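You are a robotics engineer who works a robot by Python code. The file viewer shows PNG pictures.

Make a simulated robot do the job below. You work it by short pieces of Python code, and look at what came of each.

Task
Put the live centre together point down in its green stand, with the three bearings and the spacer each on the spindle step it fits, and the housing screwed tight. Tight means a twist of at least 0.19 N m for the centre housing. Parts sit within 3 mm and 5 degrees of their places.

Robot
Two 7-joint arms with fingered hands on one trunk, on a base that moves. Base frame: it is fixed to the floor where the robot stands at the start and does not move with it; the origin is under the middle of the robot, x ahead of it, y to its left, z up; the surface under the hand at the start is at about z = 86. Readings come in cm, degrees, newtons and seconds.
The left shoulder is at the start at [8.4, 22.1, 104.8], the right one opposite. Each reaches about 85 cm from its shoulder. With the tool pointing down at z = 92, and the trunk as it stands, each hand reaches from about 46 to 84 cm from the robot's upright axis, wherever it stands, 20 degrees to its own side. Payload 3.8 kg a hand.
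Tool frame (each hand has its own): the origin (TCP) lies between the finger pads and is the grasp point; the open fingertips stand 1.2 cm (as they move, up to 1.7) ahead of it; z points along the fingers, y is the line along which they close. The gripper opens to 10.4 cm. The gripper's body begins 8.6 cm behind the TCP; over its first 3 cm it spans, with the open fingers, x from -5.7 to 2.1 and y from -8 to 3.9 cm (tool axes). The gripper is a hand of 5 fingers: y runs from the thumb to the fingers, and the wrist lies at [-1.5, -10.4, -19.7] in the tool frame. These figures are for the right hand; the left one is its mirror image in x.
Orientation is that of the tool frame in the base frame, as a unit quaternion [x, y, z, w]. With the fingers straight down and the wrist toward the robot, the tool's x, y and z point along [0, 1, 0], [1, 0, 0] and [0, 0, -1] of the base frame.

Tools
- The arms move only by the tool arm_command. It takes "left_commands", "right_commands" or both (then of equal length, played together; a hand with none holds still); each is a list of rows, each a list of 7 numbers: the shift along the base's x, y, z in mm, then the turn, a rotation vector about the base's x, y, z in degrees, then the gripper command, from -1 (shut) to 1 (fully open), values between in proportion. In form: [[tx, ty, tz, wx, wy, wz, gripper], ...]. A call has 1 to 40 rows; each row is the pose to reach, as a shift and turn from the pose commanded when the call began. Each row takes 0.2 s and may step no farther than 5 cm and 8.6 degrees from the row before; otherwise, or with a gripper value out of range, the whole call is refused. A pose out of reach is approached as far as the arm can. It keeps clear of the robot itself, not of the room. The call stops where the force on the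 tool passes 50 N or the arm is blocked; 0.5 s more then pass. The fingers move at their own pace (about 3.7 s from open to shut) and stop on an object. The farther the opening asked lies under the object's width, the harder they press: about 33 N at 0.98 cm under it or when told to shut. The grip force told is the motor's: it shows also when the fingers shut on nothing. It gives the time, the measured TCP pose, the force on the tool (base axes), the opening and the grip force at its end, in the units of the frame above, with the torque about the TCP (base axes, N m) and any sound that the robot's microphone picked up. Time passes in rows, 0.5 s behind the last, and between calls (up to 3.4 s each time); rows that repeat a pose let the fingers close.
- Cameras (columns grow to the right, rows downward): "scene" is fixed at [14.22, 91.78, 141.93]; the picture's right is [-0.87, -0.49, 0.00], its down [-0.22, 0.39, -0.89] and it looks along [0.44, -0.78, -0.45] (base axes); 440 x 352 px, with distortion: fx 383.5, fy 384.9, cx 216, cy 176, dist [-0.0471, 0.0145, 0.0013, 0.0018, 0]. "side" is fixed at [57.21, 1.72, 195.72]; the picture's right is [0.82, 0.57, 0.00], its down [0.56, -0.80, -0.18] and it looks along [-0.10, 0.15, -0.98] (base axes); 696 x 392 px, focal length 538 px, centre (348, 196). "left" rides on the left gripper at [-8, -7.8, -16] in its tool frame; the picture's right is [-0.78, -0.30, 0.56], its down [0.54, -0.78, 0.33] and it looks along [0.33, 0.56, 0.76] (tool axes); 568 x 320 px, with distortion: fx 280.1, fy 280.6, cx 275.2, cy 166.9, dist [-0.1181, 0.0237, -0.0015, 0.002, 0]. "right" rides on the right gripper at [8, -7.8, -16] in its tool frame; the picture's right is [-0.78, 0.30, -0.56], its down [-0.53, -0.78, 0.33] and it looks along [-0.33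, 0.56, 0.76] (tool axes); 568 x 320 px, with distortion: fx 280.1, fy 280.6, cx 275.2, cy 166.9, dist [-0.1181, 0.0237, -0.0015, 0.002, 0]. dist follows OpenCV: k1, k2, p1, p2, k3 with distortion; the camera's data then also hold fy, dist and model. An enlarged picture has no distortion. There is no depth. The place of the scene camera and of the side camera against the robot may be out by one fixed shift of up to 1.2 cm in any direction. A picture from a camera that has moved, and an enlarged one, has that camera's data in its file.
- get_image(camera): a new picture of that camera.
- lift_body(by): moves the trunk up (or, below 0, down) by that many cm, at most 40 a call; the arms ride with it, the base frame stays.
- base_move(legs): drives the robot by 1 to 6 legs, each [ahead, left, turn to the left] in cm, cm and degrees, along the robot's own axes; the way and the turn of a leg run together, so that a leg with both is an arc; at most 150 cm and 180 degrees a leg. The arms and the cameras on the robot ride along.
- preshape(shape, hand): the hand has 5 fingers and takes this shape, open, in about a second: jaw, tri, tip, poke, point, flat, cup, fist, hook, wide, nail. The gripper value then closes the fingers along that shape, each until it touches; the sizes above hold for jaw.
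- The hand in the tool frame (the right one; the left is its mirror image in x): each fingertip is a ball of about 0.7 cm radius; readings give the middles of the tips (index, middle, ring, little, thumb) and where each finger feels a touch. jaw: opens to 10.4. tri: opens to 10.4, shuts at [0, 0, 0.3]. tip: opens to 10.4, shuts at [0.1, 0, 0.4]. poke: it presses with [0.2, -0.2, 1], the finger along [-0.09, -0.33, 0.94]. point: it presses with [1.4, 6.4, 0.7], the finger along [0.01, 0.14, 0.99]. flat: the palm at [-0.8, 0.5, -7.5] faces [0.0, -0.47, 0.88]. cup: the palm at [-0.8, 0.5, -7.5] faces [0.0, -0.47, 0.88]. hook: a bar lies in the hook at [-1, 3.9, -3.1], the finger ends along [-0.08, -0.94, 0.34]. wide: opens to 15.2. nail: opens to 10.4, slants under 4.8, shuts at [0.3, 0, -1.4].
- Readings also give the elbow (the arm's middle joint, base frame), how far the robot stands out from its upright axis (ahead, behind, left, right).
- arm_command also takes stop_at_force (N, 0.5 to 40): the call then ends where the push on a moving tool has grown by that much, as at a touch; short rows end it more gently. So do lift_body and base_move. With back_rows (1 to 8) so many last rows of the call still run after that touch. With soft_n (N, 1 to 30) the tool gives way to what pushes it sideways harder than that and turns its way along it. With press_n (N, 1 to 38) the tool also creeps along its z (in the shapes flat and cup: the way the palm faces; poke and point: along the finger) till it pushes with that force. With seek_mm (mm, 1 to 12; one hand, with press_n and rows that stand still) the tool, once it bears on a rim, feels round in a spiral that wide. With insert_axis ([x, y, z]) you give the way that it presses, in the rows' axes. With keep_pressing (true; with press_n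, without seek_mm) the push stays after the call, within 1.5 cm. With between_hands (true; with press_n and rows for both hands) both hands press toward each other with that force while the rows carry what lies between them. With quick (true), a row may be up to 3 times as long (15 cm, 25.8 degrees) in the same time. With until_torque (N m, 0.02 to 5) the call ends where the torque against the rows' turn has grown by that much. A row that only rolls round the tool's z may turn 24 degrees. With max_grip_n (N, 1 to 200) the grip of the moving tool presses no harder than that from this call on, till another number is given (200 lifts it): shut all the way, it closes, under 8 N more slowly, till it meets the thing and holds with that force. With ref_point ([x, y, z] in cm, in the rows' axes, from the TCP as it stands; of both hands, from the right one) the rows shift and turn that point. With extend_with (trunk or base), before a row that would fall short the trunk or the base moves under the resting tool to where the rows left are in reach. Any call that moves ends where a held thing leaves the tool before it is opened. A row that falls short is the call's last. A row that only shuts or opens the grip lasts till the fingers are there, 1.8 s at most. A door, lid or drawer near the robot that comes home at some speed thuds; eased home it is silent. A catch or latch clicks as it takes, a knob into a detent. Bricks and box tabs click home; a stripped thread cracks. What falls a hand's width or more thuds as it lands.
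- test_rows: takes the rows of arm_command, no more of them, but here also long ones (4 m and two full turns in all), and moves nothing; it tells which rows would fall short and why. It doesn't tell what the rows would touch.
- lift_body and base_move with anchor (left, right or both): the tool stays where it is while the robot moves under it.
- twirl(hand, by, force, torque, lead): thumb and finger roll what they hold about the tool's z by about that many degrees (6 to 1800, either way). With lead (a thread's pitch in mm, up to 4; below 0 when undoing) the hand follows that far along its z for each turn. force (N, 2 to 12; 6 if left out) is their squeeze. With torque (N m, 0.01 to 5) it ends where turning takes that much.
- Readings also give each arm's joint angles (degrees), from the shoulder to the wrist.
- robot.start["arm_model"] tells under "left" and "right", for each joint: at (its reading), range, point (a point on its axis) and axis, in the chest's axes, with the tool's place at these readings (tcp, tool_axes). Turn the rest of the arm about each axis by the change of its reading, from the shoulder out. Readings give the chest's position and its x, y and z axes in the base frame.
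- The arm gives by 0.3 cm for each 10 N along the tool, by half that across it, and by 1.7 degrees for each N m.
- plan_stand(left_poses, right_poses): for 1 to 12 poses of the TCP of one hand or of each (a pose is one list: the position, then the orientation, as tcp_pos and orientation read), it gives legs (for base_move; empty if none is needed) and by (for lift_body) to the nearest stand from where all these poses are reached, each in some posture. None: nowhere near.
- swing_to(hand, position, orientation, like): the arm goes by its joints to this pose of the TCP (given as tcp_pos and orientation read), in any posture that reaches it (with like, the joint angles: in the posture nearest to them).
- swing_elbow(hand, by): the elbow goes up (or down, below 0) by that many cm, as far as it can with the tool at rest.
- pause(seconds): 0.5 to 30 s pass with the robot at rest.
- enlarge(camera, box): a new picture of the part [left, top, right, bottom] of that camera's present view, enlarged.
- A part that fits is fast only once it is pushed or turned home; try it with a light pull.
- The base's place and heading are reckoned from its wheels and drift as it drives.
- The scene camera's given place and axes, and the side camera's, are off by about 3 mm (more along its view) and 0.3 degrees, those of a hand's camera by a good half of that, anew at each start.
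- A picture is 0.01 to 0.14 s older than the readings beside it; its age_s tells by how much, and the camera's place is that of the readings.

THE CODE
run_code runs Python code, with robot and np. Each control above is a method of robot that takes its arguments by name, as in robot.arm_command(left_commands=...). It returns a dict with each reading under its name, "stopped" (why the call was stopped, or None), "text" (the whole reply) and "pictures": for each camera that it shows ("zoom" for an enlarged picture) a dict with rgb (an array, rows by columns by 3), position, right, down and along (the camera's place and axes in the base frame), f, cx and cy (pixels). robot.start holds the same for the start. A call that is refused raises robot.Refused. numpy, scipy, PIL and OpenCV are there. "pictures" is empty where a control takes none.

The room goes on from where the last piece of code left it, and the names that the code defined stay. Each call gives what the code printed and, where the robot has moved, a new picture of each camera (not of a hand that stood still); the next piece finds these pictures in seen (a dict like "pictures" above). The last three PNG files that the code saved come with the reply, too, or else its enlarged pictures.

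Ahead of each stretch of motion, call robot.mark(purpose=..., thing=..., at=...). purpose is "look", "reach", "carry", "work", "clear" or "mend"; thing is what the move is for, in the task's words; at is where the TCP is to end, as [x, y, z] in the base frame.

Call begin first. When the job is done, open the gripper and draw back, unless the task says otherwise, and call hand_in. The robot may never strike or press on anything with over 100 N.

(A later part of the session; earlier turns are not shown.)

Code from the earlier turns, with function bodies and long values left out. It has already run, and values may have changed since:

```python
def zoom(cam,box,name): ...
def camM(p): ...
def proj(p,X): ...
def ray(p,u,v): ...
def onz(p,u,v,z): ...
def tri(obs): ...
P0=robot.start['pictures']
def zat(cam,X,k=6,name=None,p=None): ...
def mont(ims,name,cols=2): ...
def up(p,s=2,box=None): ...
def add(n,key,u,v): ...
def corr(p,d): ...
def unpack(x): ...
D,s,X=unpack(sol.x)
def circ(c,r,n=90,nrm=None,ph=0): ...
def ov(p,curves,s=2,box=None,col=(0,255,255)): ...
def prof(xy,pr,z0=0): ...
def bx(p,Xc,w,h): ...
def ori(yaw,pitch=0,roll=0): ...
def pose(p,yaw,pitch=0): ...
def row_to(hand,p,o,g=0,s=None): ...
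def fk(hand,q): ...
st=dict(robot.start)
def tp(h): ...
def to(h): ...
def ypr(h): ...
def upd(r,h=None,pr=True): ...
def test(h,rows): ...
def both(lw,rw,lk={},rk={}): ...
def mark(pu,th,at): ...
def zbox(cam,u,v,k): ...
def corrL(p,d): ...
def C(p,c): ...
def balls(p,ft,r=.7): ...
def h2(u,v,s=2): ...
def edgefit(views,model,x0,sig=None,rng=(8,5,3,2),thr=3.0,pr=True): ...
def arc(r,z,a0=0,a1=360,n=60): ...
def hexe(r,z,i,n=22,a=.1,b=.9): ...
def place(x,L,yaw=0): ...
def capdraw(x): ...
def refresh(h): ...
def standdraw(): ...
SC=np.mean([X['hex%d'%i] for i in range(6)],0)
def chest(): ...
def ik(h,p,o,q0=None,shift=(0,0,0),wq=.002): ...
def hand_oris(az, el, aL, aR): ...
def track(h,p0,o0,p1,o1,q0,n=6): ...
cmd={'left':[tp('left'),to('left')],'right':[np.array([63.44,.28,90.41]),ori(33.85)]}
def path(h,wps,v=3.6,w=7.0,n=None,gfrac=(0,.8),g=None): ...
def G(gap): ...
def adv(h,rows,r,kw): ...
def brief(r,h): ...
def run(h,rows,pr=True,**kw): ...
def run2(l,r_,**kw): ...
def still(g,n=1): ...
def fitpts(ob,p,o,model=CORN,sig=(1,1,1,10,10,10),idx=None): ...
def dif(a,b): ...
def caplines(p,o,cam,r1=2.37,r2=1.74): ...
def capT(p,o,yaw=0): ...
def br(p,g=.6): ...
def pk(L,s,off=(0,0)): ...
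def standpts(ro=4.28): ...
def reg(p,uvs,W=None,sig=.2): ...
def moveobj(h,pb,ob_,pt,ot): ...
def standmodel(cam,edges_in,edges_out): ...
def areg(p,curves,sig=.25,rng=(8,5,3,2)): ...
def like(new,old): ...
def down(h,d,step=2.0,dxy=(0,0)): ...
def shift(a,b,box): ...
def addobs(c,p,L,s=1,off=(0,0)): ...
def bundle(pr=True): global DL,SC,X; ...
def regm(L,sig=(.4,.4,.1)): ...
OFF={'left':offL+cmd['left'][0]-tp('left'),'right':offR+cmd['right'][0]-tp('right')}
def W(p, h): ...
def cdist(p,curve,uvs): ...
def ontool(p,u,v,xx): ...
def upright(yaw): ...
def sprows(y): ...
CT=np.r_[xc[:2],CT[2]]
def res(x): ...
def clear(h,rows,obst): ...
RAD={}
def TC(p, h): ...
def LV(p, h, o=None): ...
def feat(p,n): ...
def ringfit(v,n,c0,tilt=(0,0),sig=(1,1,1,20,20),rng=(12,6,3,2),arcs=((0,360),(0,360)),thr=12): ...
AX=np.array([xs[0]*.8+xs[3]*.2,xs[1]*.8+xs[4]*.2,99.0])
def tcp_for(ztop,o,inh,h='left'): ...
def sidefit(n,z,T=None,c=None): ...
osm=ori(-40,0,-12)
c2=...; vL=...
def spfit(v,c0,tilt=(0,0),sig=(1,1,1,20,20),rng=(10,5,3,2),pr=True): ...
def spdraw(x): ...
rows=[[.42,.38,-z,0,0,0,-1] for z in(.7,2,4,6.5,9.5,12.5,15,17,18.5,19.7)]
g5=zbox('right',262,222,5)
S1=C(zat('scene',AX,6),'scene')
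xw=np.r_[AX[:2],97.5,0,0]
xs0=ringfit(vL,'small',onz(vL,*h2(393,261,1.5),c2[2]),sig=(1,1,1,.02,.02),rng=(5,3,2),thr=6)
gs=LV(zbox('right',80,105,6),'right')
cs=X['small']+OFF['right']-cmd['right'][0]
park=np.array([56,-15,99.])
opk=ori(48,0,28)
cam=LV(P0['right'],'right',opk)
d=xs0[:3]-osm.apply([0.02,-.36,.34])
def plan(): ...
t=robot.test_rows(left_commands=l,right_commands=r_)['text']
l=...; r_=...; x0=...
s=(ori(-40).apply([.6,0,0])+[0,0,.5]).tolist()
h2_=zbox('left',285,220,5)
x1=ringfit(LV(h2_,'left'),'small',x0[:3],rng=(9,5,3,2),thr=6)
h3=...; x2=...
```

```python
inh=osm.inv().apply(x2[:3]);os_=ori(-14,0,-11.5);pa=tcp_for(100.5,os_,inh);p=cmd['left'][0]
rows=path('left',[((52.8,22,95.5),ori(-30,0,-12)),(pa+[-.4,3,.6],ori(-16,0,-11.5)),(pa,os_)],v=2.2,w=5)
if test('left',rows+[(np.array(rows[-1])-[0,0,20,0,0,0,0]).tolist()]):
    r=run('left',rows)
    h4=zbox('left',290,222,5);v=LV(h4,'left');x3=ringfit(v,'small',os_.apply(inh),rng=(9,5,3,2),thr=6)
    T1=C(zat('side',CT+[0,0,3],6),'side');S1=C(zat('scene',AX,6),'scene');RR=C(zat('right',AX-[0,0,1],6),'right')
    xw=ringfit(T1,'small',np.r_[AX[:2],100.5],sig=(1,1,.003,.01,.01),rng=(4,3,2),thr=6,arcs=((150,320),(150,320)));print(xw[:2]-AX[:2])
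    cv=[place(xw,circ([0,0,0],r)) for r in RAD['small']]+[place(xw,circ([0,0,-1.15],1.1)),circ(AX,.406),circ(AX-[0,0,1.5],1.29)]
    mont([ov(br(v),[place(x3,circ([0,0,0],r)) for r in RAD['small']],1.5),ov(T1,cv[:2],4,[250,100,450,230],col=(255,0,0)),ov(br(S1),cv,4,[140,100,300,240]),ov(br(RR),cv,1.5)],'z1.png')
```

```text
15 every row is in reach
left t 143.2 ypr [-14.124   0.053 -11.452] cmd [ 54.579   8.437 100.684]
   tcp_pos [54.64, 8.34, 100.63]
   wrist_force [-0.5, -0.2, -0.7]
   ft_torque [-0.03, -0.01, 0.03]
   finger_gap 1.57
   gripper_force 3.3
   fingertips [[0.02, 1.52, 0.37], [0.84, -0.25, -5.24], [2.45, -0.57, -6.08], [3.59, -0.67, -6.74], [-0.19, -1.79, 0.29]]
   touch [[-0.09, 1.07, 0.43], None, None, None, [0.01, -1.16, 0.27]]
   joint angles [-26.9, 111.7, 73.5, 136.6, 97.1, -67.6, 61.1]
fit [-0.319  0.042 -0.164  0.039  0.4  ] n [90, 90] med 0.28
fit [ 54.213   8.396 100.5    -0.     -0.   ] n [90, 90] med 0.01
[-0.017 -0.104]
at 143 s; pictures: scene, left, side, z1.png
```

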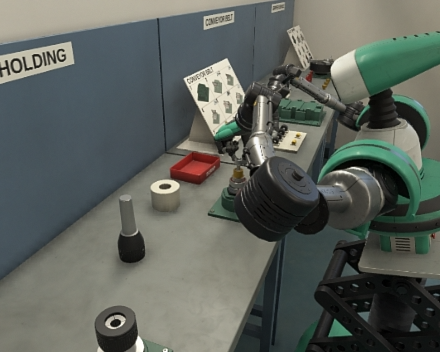

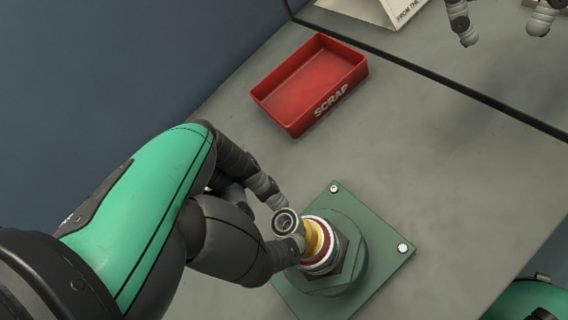

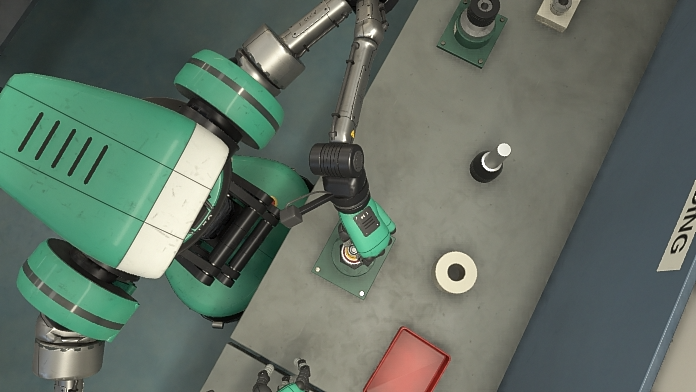

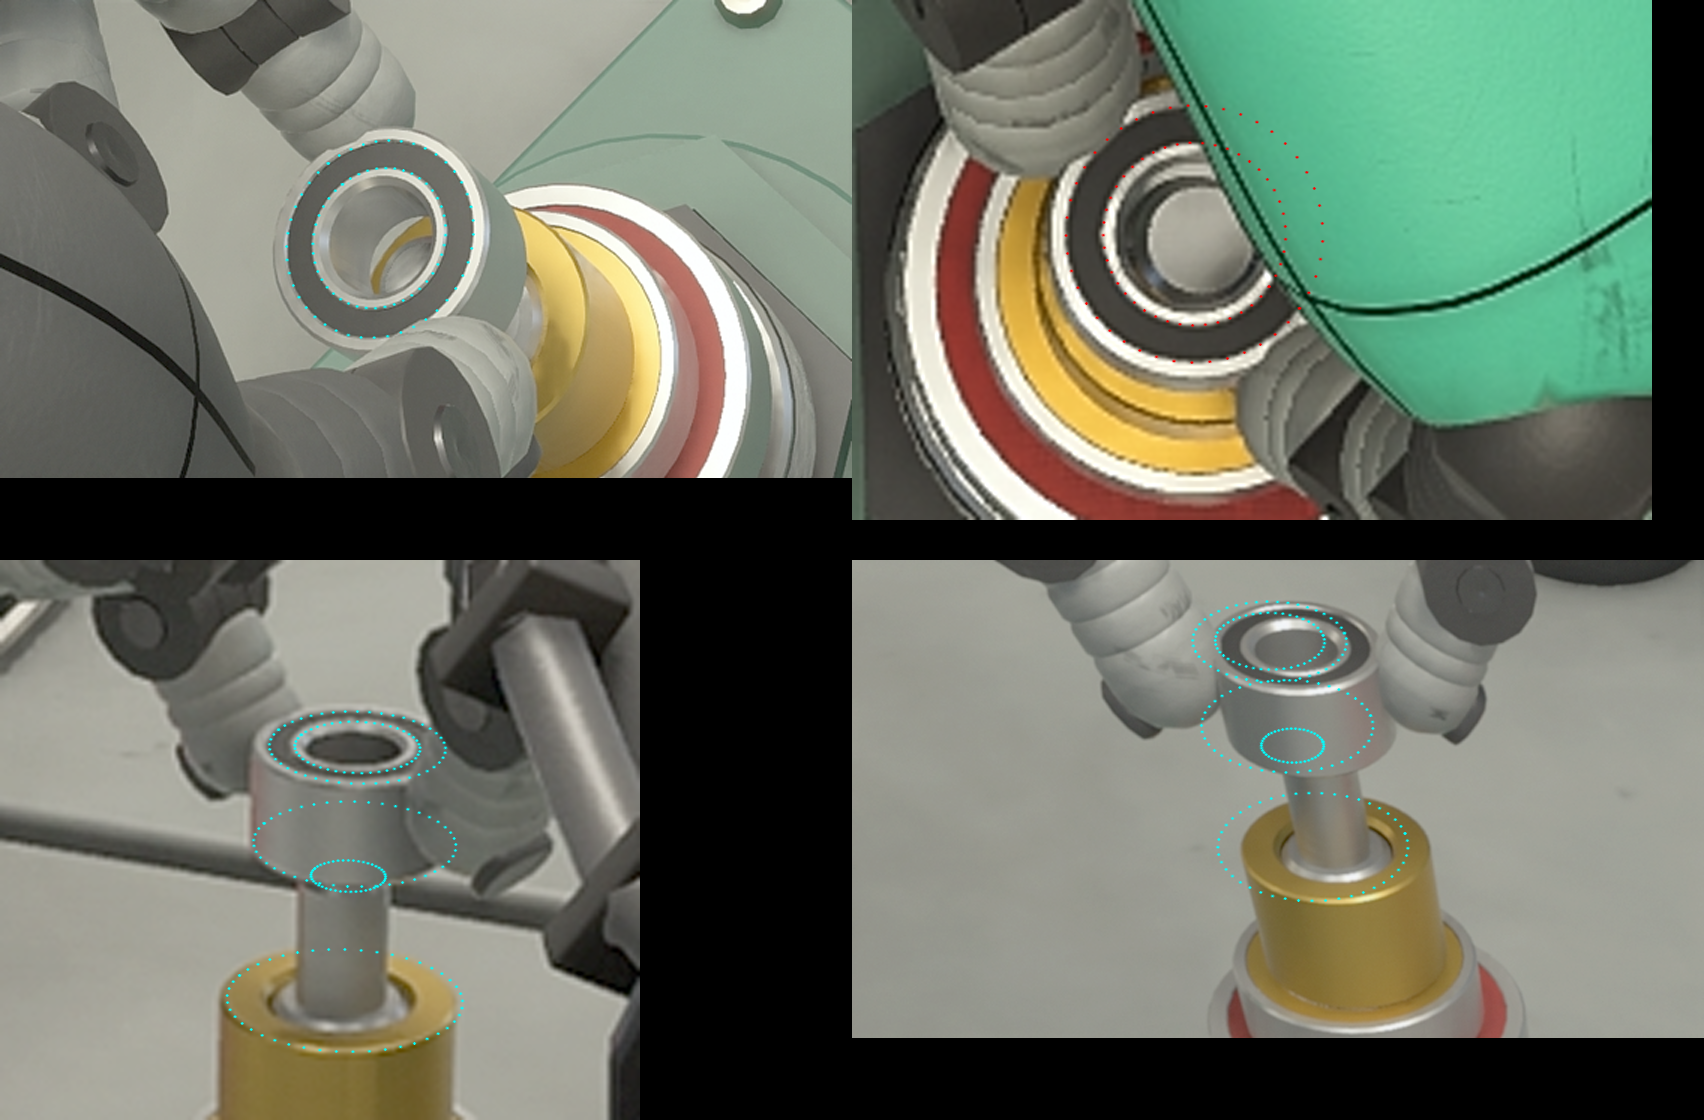

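```python
mark('work','small bearing',cmd['left'][0]-[0,0,1.85])
r=run('left',[[.06,.6,-.5,0,0,0,-1],[.1,1.08,-1.3,0,0,0,-1]],pr=False)
T1=C(zat('side',CT+[0,0,3],6),'side')
xw=ringfit(T1,'small',np.r_[AX[:2],100.37],sig=(1,1,.003,.01,.01),rng=(4,3,2),thr=6,arcs=((150,320),(150,320)));e=xw[:2]-AX[:2]-[-.007,.004];print(e)
if np.linalg.norm(e)<.06:
    r=run('left',[[-e[0]*10,-e[1]*10,-z,0,0,0,-1] for z in(.8,2,3.5,5.5,8,11,13.5,15.5,17,18)],stop_at_force=2.2)
h4=zbox('left',290,222,5)
mont([up(br(h4),1.5),up(br(zat('right',AX-[0,0,1.5],6)),1.5)],'z1.png')
```

```text
fit [ 54.206   8.566 100.37   -0.     -0.   ] n [90, 90] med 0.01
[-0.017  0.062]
at 144 s; pictures: scene, side, z1.png
```

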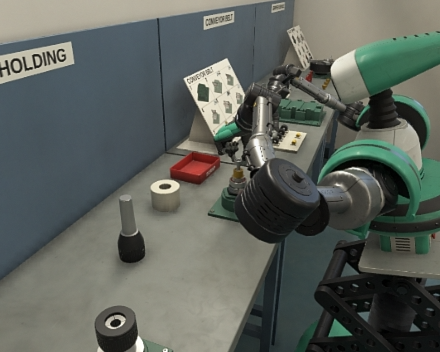

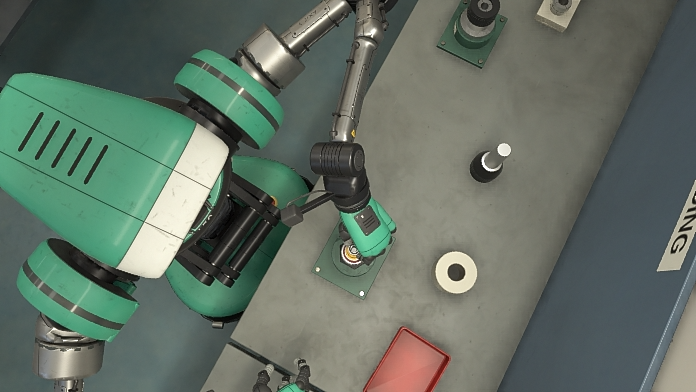

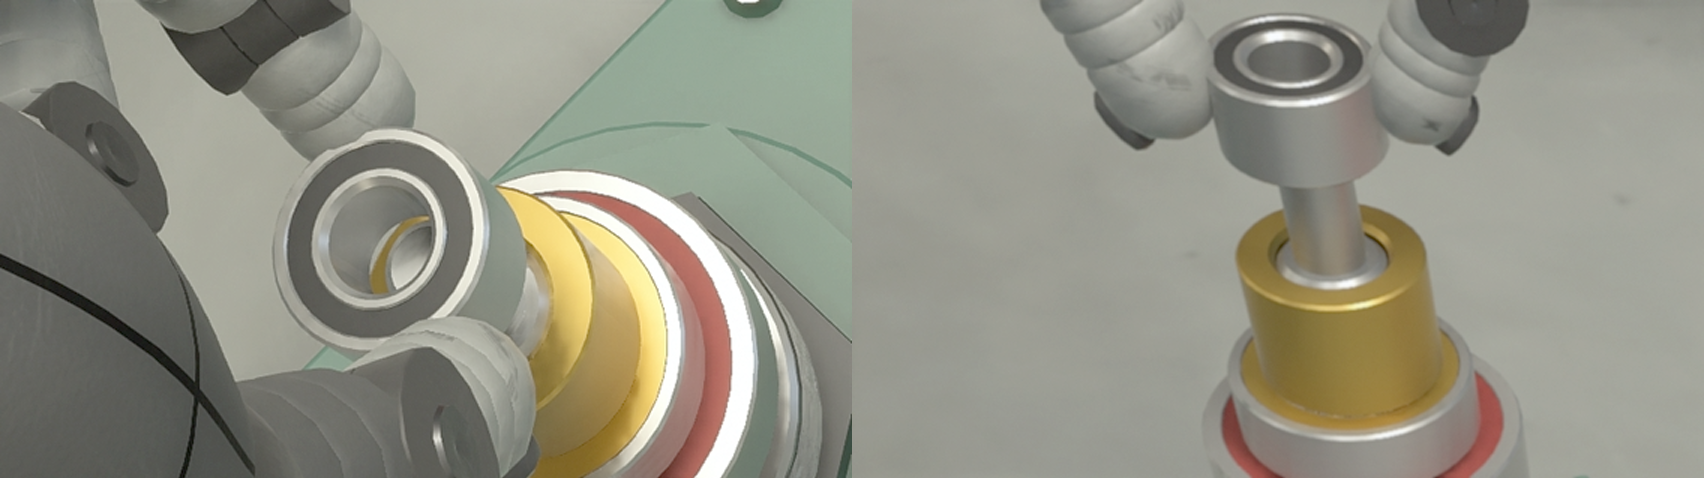

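```python
T1=C(zat('side',CT+[0,0,3],6),'side')
xw=ringfit(T1,'small',np.r_[AX[:2],100.37],sig=(1,1,.003,.01,.01),rng=(4,3,2),thr=6,arcs=((150,320),(150,320)));e=xw[:2]-AX[:2]-[-.007,.004];print(e)
e=e*.75
r=run('left',[[-e[0]*10,-e[1]*10,-z,0,0,0,-1] for z in(.6,1.6,3,5,7.5,10.5,13,15,16.7,17.8)],stop_at_force=2.2)
h4=zbox('left',290,222,5)
mont([up(br(h4),1.5),up(br(zat('right',AX-[0,0,1.5],6)),1.5)],'z1.png')
```

```text
fit [ 54.206   8.566 100.37   -0.     -0.   ] n [90, 90] med 0.01
[-0.017  0.062]
left t 146.1 ypr [-14.117  -0.017 -11.362] cmd [54.602  8.499 98.774]
   tcp_pos [54.7, 8.45, 98.78]
   wrist_force [-0.4, 0.3, 1.3]
   ft_torque [0.0, 0.01, 0.04]
   finger_gap 1.56
   gripper_force 3.2
   fingertips [[0.02, 1.52, 0.37], [0.84, -0.25, -5.24], [2.45, -0.57, -6.08], [3.59, -0.67, -6.74], [-0.19, -1.79, 0.29]]
   touch [[-0.1, 1.04, 0.49], None, None, None, [0.02, -1.22, 0.34]]
   joint angles [-28.0, 110.5, 71.4, 138.4, 93.9, -65.8, 62.0]
at 146 s; pictures: scene, left, side, z1.png
```

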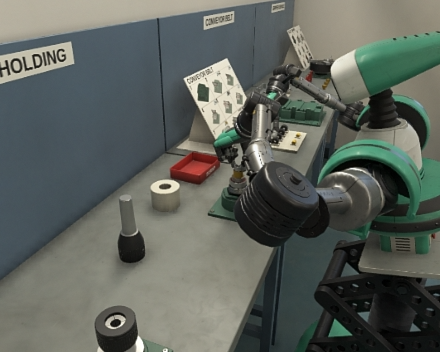

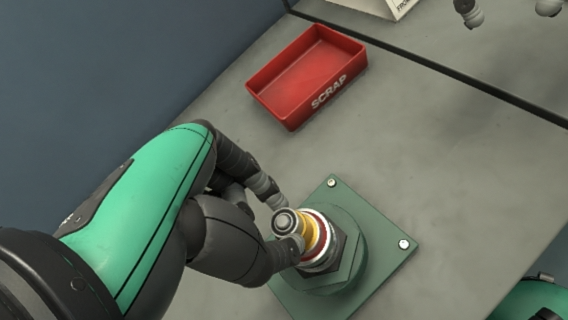

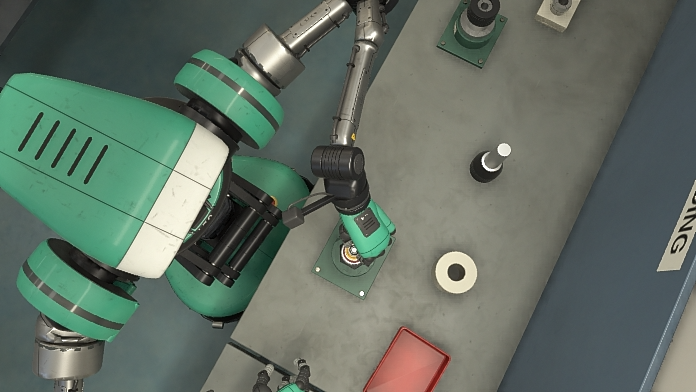

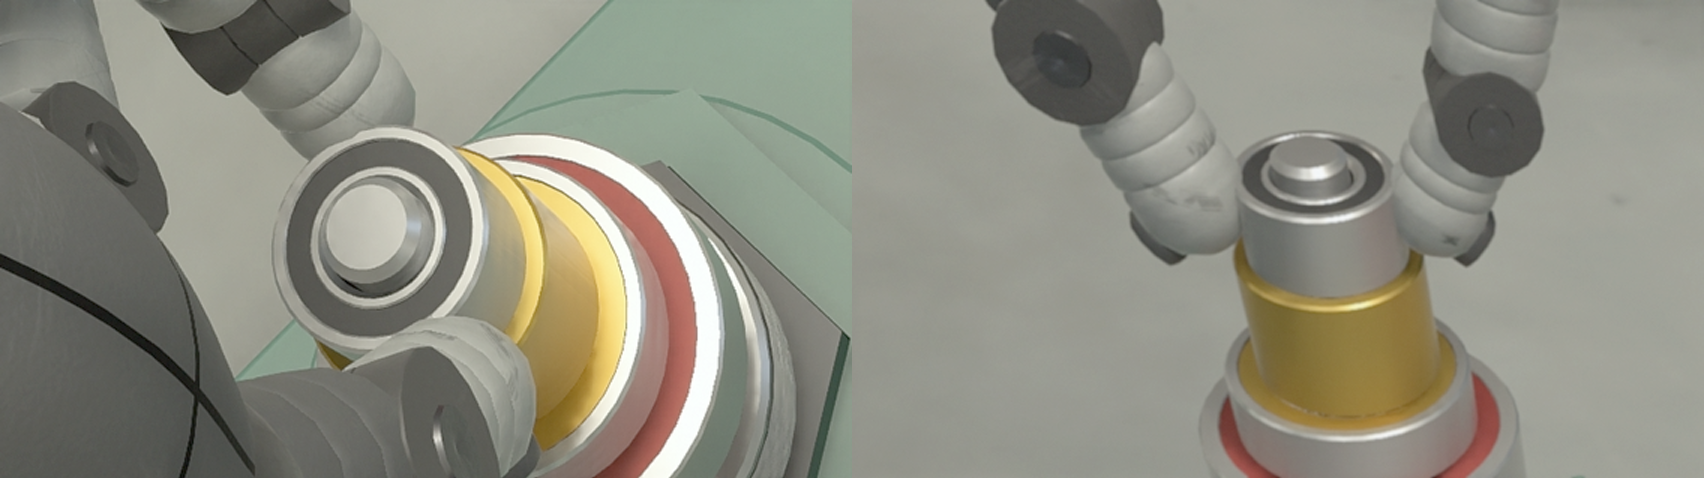

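```python
Th=C(zat('side',X['htop']-[0,0,6],6),'side');ht=X['htop'].copy()
xh=edgefit([Th],lambda x,k:[(np.r_[x[:2],ht[2]]+arc(x[2],0),-1)],[ht[0],ht[1],1.2],rng=(4,2));print(ht);RT=xh[2]
oh=ori(-10);th_=ht+[.1,-.08,.03]-[0,0,2.0]-oh.apply([0,-.3,.36])
test('left',[row_to('left',q,oh,0) for q in(th_,th_+[0,0,1],[60,21,100.5],[58,17,113.5],[54.5,8.5,113.5],[54.5,8.5,104.5])])
mark('clear','small bearing',cmd['left'][0]+[0,1,3])
r=run('left',still(G(3.2)),pr=False)
p=cmd['left'][0]
rows=path('left',[(p+[.1,.5,2.6],None),((61,26,105.5),ori(-11,0,-4)),(th_+[0,0,3.8],oh)],g=G(3.7))
if test('left',rows):
    mark('reach','centre housing',th_)
    r=run('left',rows)
    k0=zbox('left',300,226,4);v=LV(k0,'left');c=ht+[.1,-.08,.03]-cmd['left'][0]
    RR0=zat('right',AX-[0,0,4],4);SS0=zat('scene',AX-[0,0,4],6);TT0=zat('side',CT+[0,0,3],6)
    mont([ov(br(v),[circ(c,RT)],1.5),up(br(RR0),1.5),up(br(SS0),2.2,[90,50,350,300]),up(TT0,2,[180,60,520,330])],'z1.png')
```

```text
fit [66.093 38.915  1.203] n [60] med 0.01
[ 66.107  38.921 101.108]
6 every row is in reach
12 every row is in reach
left t 150.5 ypr [-9.817  0.088  0.074] cmd [ 66.503  38.789 103.298]
   tcp_pos [66.54, 38.84, 103.15]
   wrist_force [-0.3, -0.4, -0.2]
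   ft_torque [-0.04, -0.01, 0.02]
   finger_gap 3.45
   gripper_force 0.1
   fingertips [[-0.06, 2.53, 0.41], [0.94, -0.29, -4.67], [2.47, -0.65, -5.62], [3.7, -0.74, -6.28], [-0.03, -2.6, 0.3]]
   joint angles [-25.2, 98.4, 66.1, 96.9, 96.1, -77.2, 6.0]
at 150 s; pictures: scene, left, side, z1.png
```

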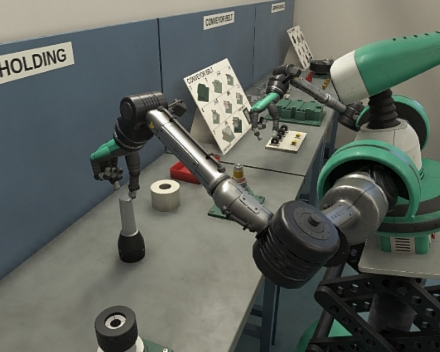

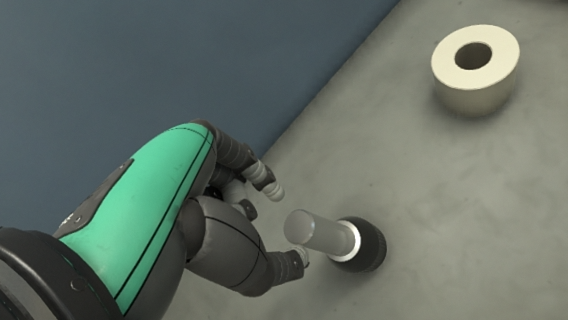

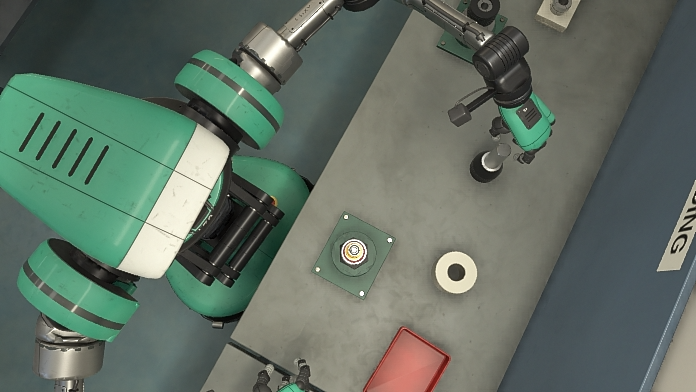

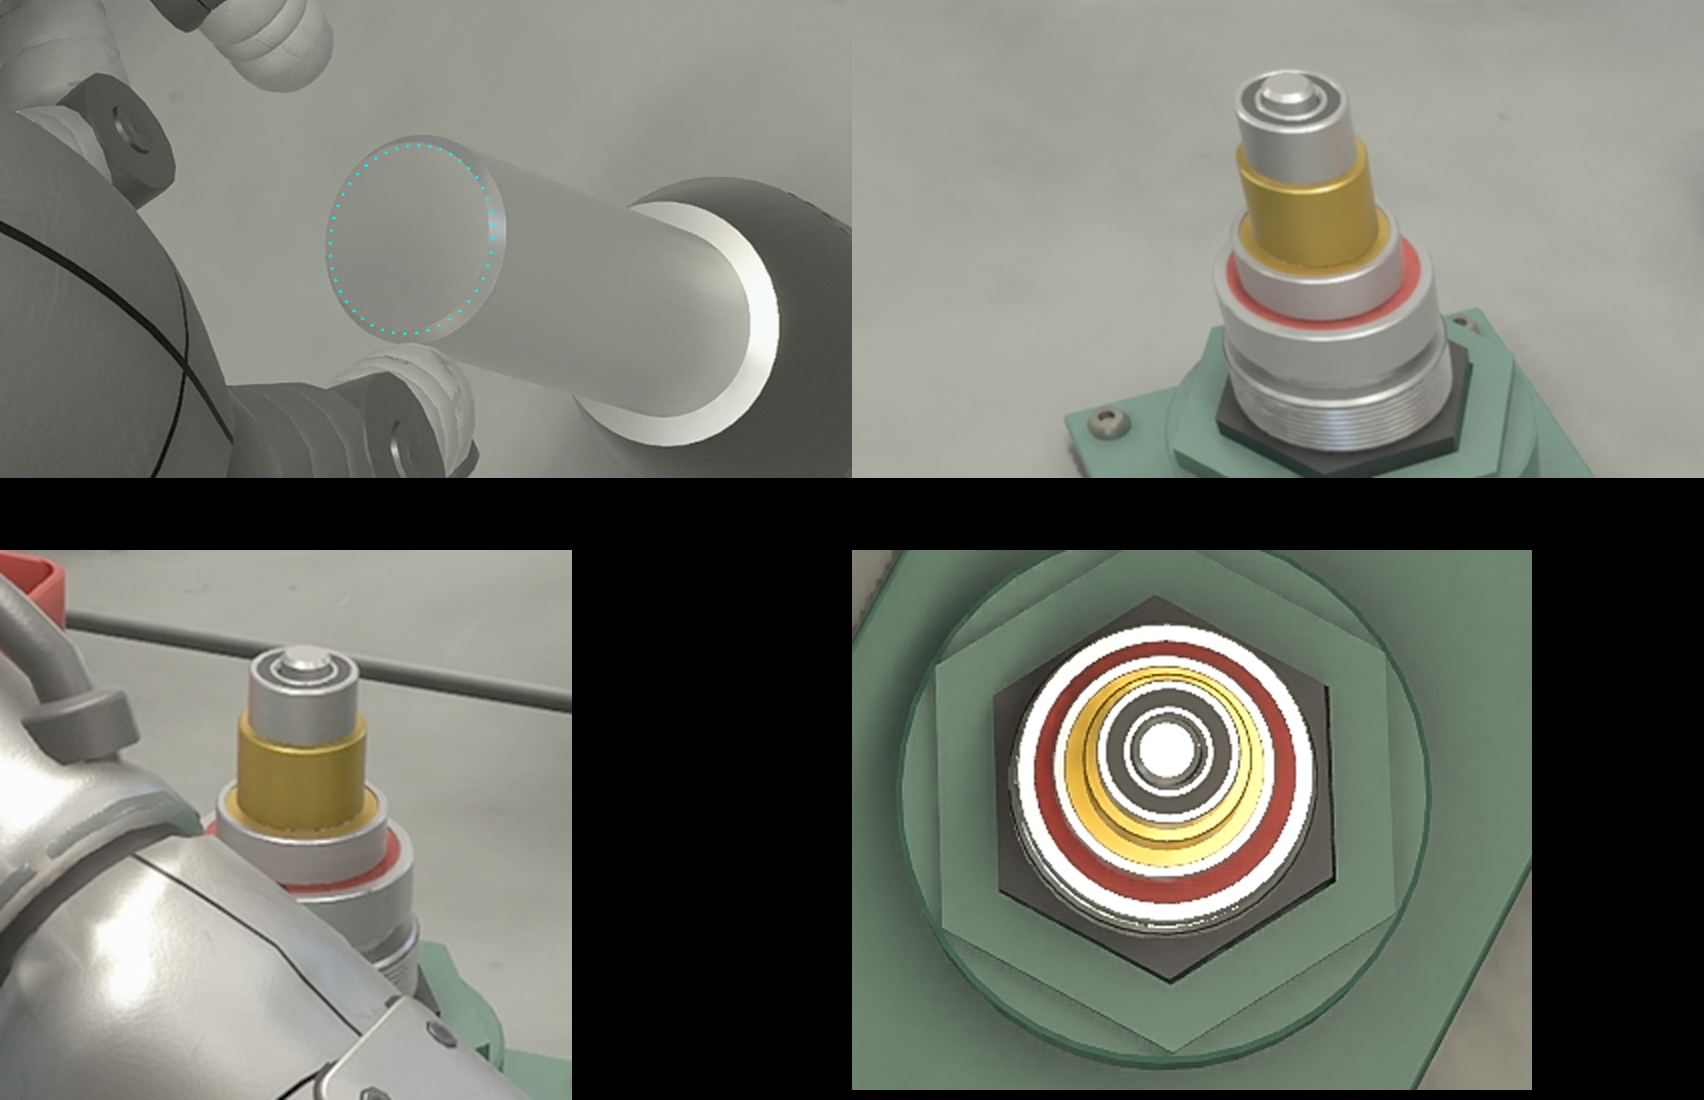

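```python
def azim(v,c): return np.degrees(np.arctan2(*(v['position']-c)[1::-1]))
az=azim(v,c);vb=br(v)
x=edgefit([vb],lambda x,k:[(np.r_[x[:2],c[2]]+arc(x[2],-.13,az+95,az+265),0),(np.r_[x[:2],c[2]]+arc(RT,0,az-70,az+70),0)],[c[0],c[1],1.33],rng=(4,3,2),thr=1.2);c=np.r_[x[:2],c[2]];RT2=x[2]
x=edgefit([vb],lambda x,k:[(c+arc(x[0],x[1],az-80,az+80),1),(c+arc(x[2],x[3],az-110,az+110),-1)],[1.57,-8.5,2.0,-8.6],rng=(6,4,2),thr=5);SH=x
def hdraw(x): return [place(x,circ([0,0,z],r)) for r,z in[(RT,0),(SH[0],SH[1]),(SH[2],SH[3]),(2.93,-15.1)]]
def hfit(v,x0,rng=(8,5,3,2)):
    az=azim(v,x0[:3])
    return edgefit([br(v)],lambda x,k:[(place(x,arc(RT,0,az-70,az+70)),0),(place(x,arc(RT2,-.13,az+95,az+265)),0),(place(x,arc(SH[0],SH[1],az-80,az+80)),1),(place(x,arc(SH[2],SH[3],az-110,az+110)),-1)],x0,sig=(1,1,1,10,10),rng=rng,thr=1.5)
m0=ov(vb,hdraw(np.r_[c,0,0]),1.5)
d=c-[0,0,2.0]-oh.apply([-.04,-.3,.36]);q=cmd['left'][0]+d
r=run('left',path('left',[(q+[0,0,2.2],None),(q,None)],n=5,g=G(3.35)),stop_at_force=3,pr=False)
k1=zbox('left',295,222,3.5);xh0=hfit(LV(k1,'left'),np.r_[c-d,0,0],rng=(5,3,2));print('tool',oh.inv().apply(xh0[:3]),st['left_fingertips'])
if not r['stopped'] and abs(oh.inv().apply(xh0[:3])[0]+.04)<.1:
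    r=run('left',still(-1,6),max_grip_n=24)
k2=zbox('left',295,222,3.5);xh1=hfit(LV(k2,'left'),xh0)
mont([m0,ov(br(LV(k1,'left')),hdraw(xh0),1.5),ov(br(LV(k2,'left')),hdraw(xh1),1.5),up(br(zat('scene',ht-[0,0,1],6)),1.5)],'z1.png')
```

```text
fit [-0.235  0.072  1.327] n [60, 45] med 0.24
fit [ 1.551 -8.692  2.008 -8.739] n [60, 60] med 0.45
fit [-0.275  0.095  1.532 -0.27   0.074] n [47, 47, 60, 60] med 0.24
tool [ 0.046 -0.287 -1.532] [[-0.1, 2.43, 0.49], [0.94, -0.29, -4.67], [2.47, -0.65, -5.62], [3.7, -0.74, -6.28], [0.0, -2.5, 0.3]]
left t 154.5 ypr [-9.73  -0.221  0.263] cmd [66.571 38.848 99.498]
   tcp_pos [66.47, 39.01, 99.45]
   wrist_force [-0.1, 0.3, 0.4]
   mean force [0.04, 0.27, -0.13]
   ft_torque [0.01, 0.02, -0.01]
   finger_gap 1.77
   gripper_force 24.1
   fingertips [[0.01, 1.73, 0.37], [0.82, -0.33, -5.8], [2.51, -0.51, -6.49], [3.69, -0.63, -7.01], [-0.13, -1.91, 0.34]]
   touch [[-0.22, 1.28, 0.36], None, None, None, [-0.02, -1.52, 0.25]]
   joint angles [-26.7, 95.3, 63.3, 100.5, 93.8, -73.1, 6.5]
fit [-0.267  0.053  1.569 -0.189  0.026] n [52, 53, 60, 60] med 0.25
at 155 s; pictures: scene, left, side, z1.png
```

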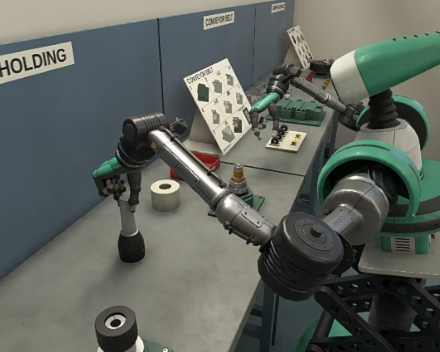

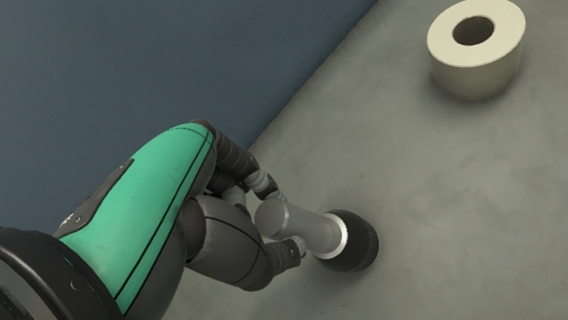

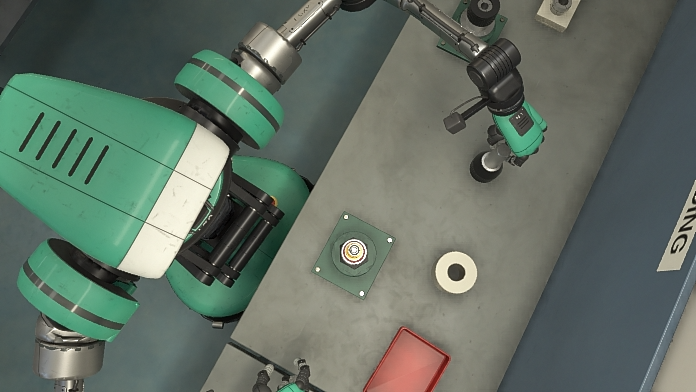

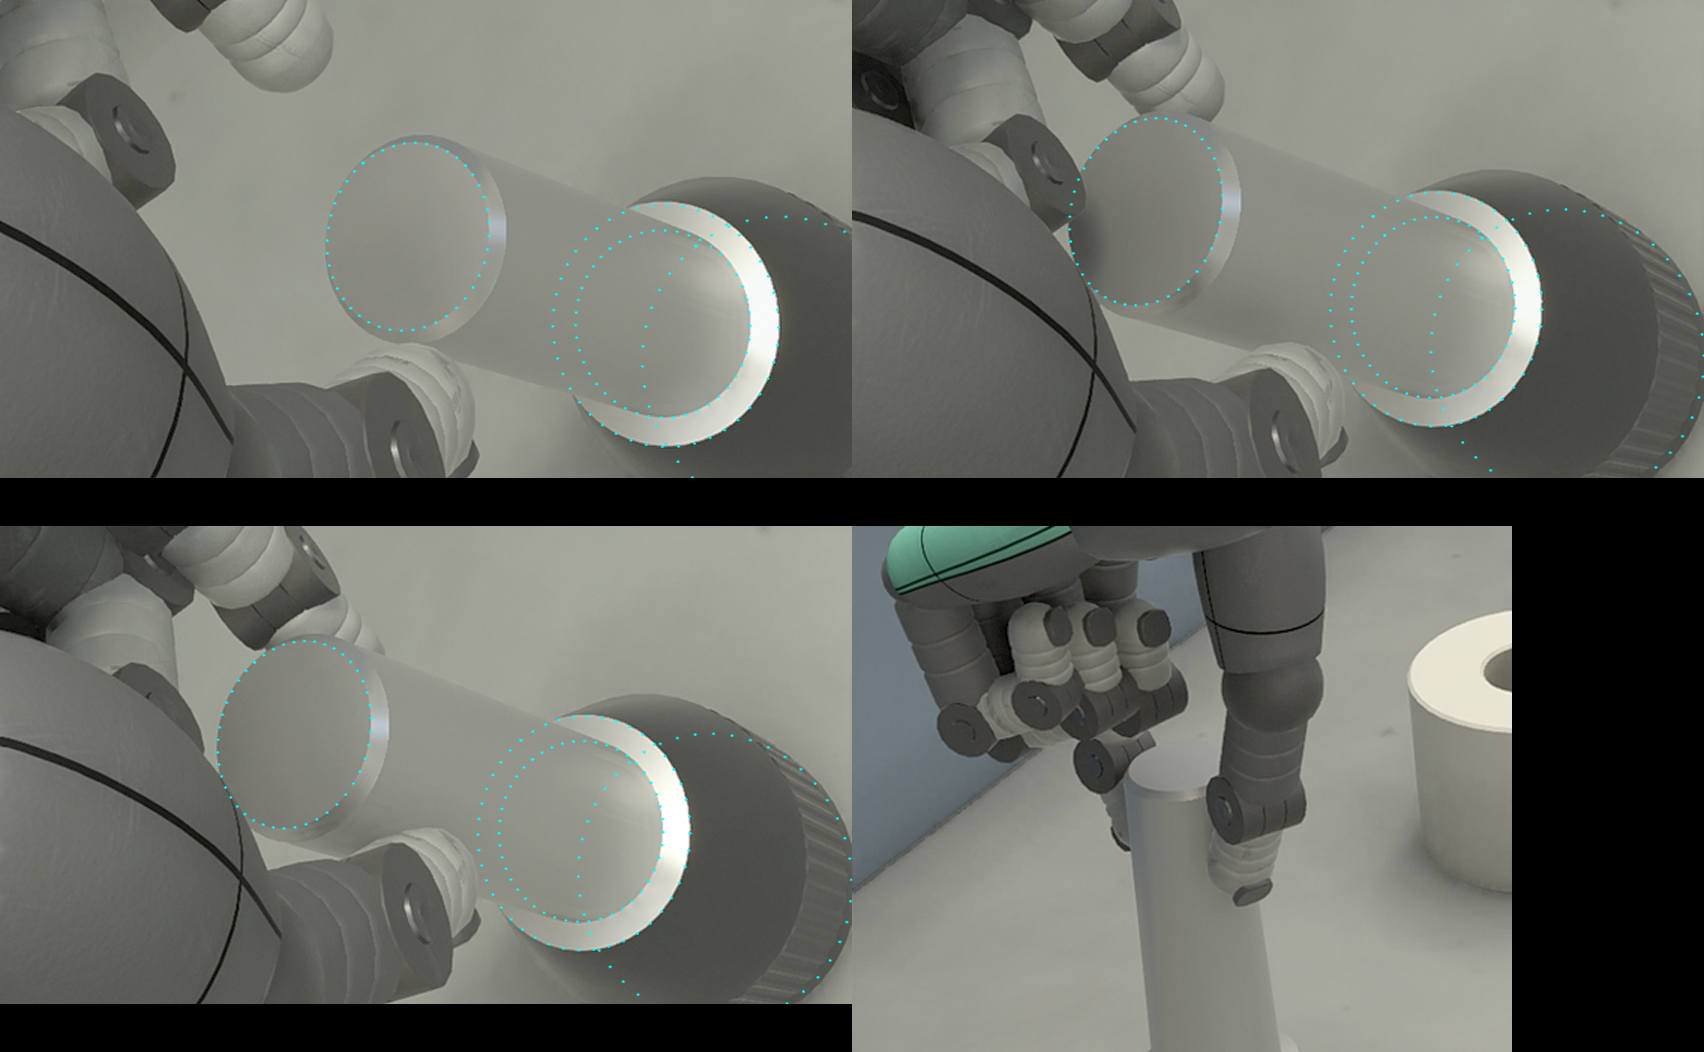

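```python
import inspect
ps={c:robot.get_image(camera=c)['pictures'][c] for c in ['scene','side','left','right']}
mont([ps['scene'],ps['side'],ps['left'],ps['right']],'a.png',2)
k=zbox('left',295,222,3.5)
mont([k,zat('right',AX-[0,0,4],4),zat('scene',AX-[0,0,4],6),zat('scene',[66.1,38.9,97],4)],'b.png',2)
print(st['text'])
```

```text
clock: 154.5
left_tcp_pos: [66.47, 39.01, 99.45]
left_orientation: [0.765, 0.645, 0.003, 0.0]
left_wrist_force: [-0.1, 0.3, 0.4]
left_mean force: [0.04, 0.27, -0.13]
left_ft_torque: [0.01, 0.02, -0.01]
left_finger_gap: 1.77
left_gripper_force: 24.1
left_shape: tip
left_fingertips: [[0.01, 1.73, 0.37], [0.82, -0.33, -5.8], [2.51, -0.51, -6.49], [3.69, -0.63, -7.01], [-0.13, -1.91, 0.34]]
left_touch: [[-0.22, 1.28, 0.36], -, -, -, [-0.02, -1.52, 0.25]]
left_joint angles: [-26.7, 95.3, 63.3, 100.5, 93.8, -73.1, 6.5]
left_elbow: [26.24, 47.95, 107.51]
right_tcp_pos: [56.05, -14.91, 98.8]
right_orientation: [0.348, 0.906, 0.09, -0.226]
right_wrist_force: [-0.5, -0.6, -0.5]
right_mean force: [-0.07, 0.06, 0.18]
right_ft_torque: [0.01, 0.01, -0.01]
right_finger_gap: 3.64
right_gripper_force: 0.0
right_shape: tip
right_fingertips: [[-0.03, 2.38, 0.41], [-0.8, -0.32, -4.66], [-2.48, -0.77, -5.48], [-3.68, -0.88, -6.24], [0.02, -2.54, 0.29]]
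right_joint angles: [76.2, 60.2, -36.4, 117.5, -69.5, 80.1, -164.1]
right_elbow: [36.45, -49.69, 98.75]
left joints allow a turn about the tool's z of: [100.0, -150.0]
trunk travel left (down, up): [-13.7, 32.0]
robot x, y, heading: [12.88, -3.03, -0.4]
stands out: [58.0, 35.9, 56.9, 54.5]
chest position: [17.73, -2.9, 105.64]
chest axes: [[0.9644, -0.0026, -0.2644], [0.0027, 1.0, -0.0002], [0.2644, -0.0006, 0.9644]]
at 155 s; pictures: a.png, b.png
```

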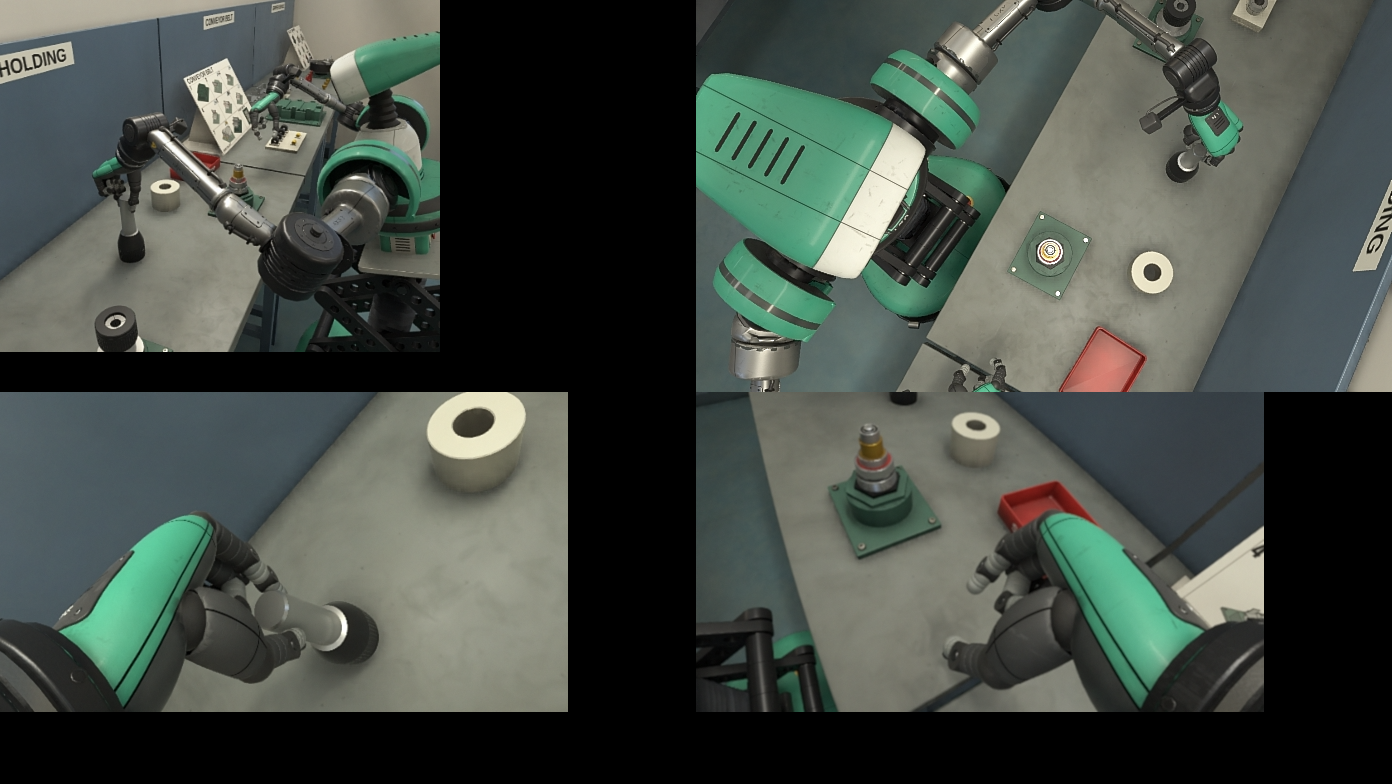

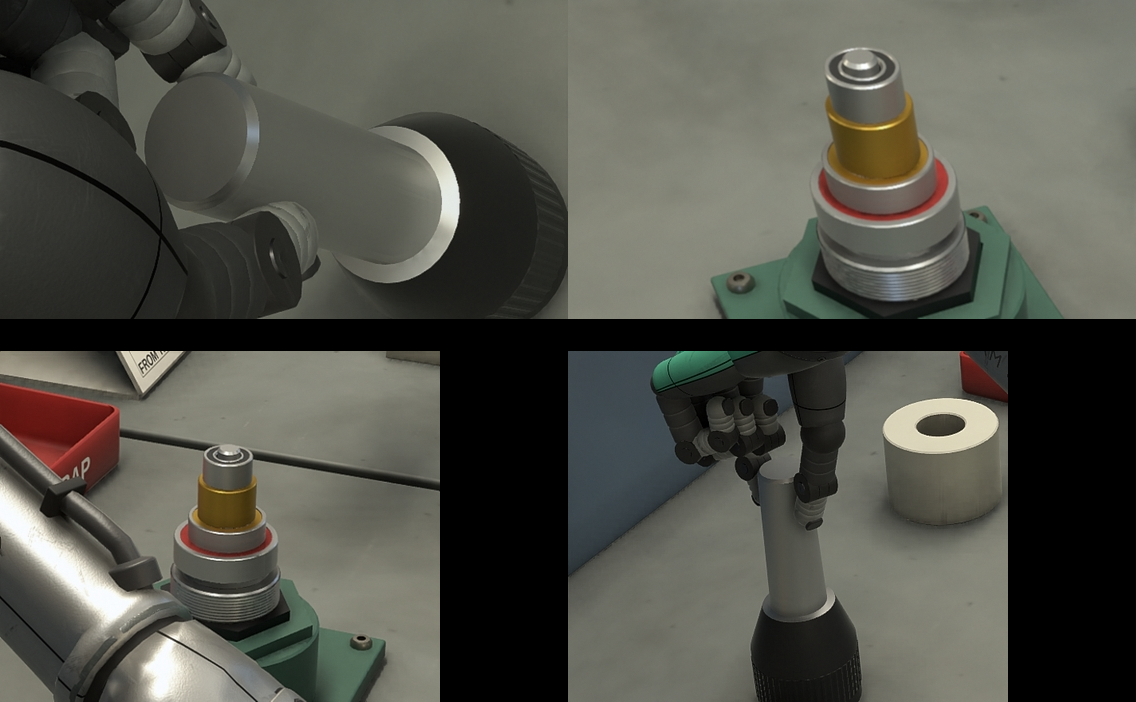

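```python
mark('carry','centre housing',[54.54,8.52,106.6])
rows=[[0,0,z,0,0,0,-1] for z in (1.5,4,7,10,12)]
r=run('left',rows)
k3=zbox('left',295,222,3.5)
xh2=hfit(LV(k3,'left'),xh1);print(xh1,xh2)
mont([ov(LV(k2,'left'),hdraw(xh1),1),ov(LV(k3,'left'),hdraw(xh2),1),zat('scene',[66.1,38.9,93],3)],'a.png',2)
```

```text
left t 156.7 ypr [-9.729  0.014  0.161] cmd [ 66.571  38.848 100.698]
   tcp_pos [66.57, 38.87, 100.66]
   wrist_force [-0.4, -1.4, -8.9]
   ft_torque [-0.01, 0.0, 0.0]
   finger_gap 1.69
   gripper_force 24.0
   fingertips [[0.01, 1.73, 0.37], [0.85, -0.18, -5.88], [2.51, -0.51, -6.49], [3.69, -0.63, -7.01], [0.24, -1.96, 0.31]]
   touch [[0.02, 1.35, 0.35], None, None, None, [0.19, -1.52, 0.3]]
   joint angles [-25.7, 96.3, 63.7, 99.6, 94.6, -74.5, 6.5]
fit [-0.225  0.166  1.507  0.088  0.475] n [54, 49, 60, 60] med 0.24
[-0.267  0.053  1.569 -0.189  0.026] [-0.225  0.166  1.507  0.088  0.475]
at 157 s; pictures: scene, left, side, a.png
```

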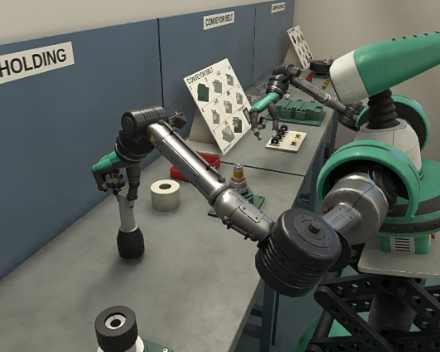

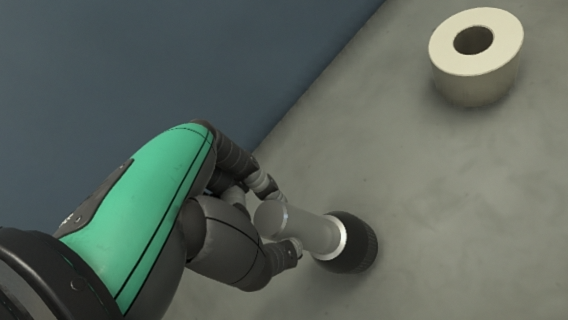

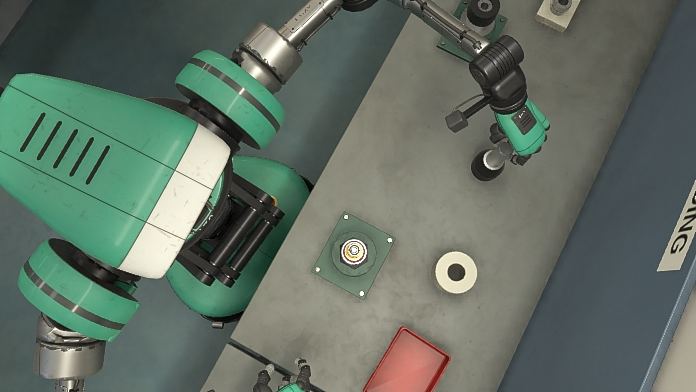

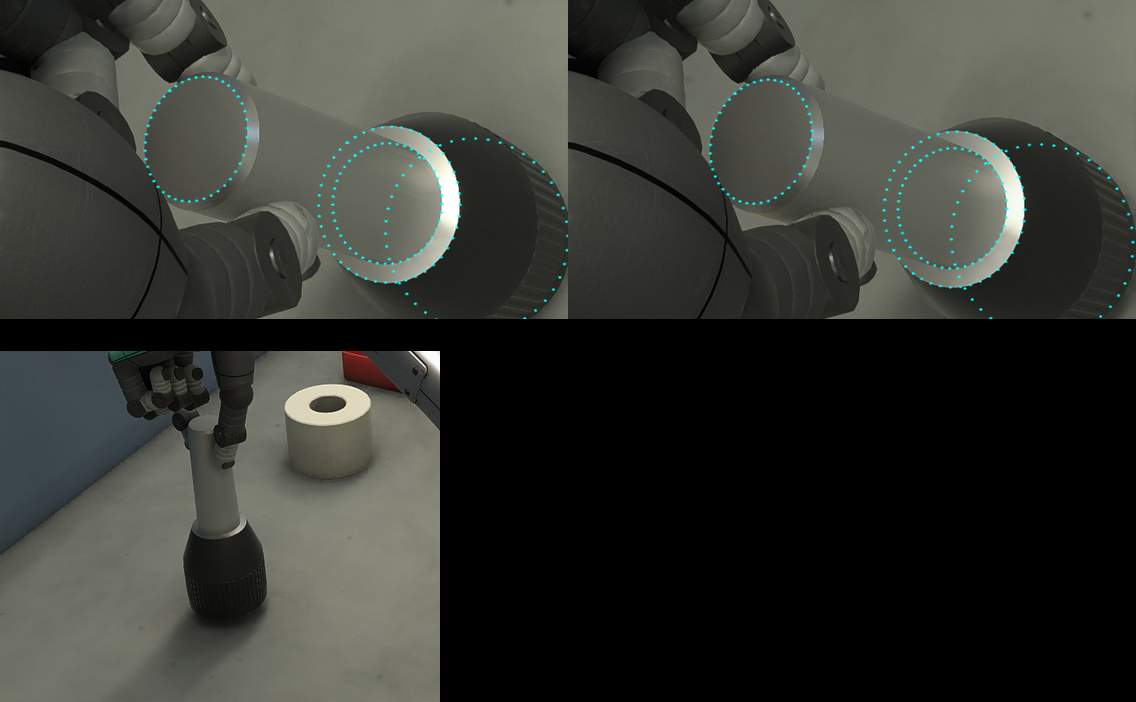

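```python
k4=zbox('left',295,222,3.5)
xh3=hfit(LV(k4,'left'),xh2);print(xh2,xh3)
mont([k3,k4],'a.png',2)
```

```text
fit [-0.225  0.166  1.507  0.091  0.476] n [52, 50, 60, 60] med 0.26
[-0.225  0.166  1.507  0.088  0.475] [-0.225  0.166  1.507  0.091  0.476]
at 157 s; pictures: a.png
```

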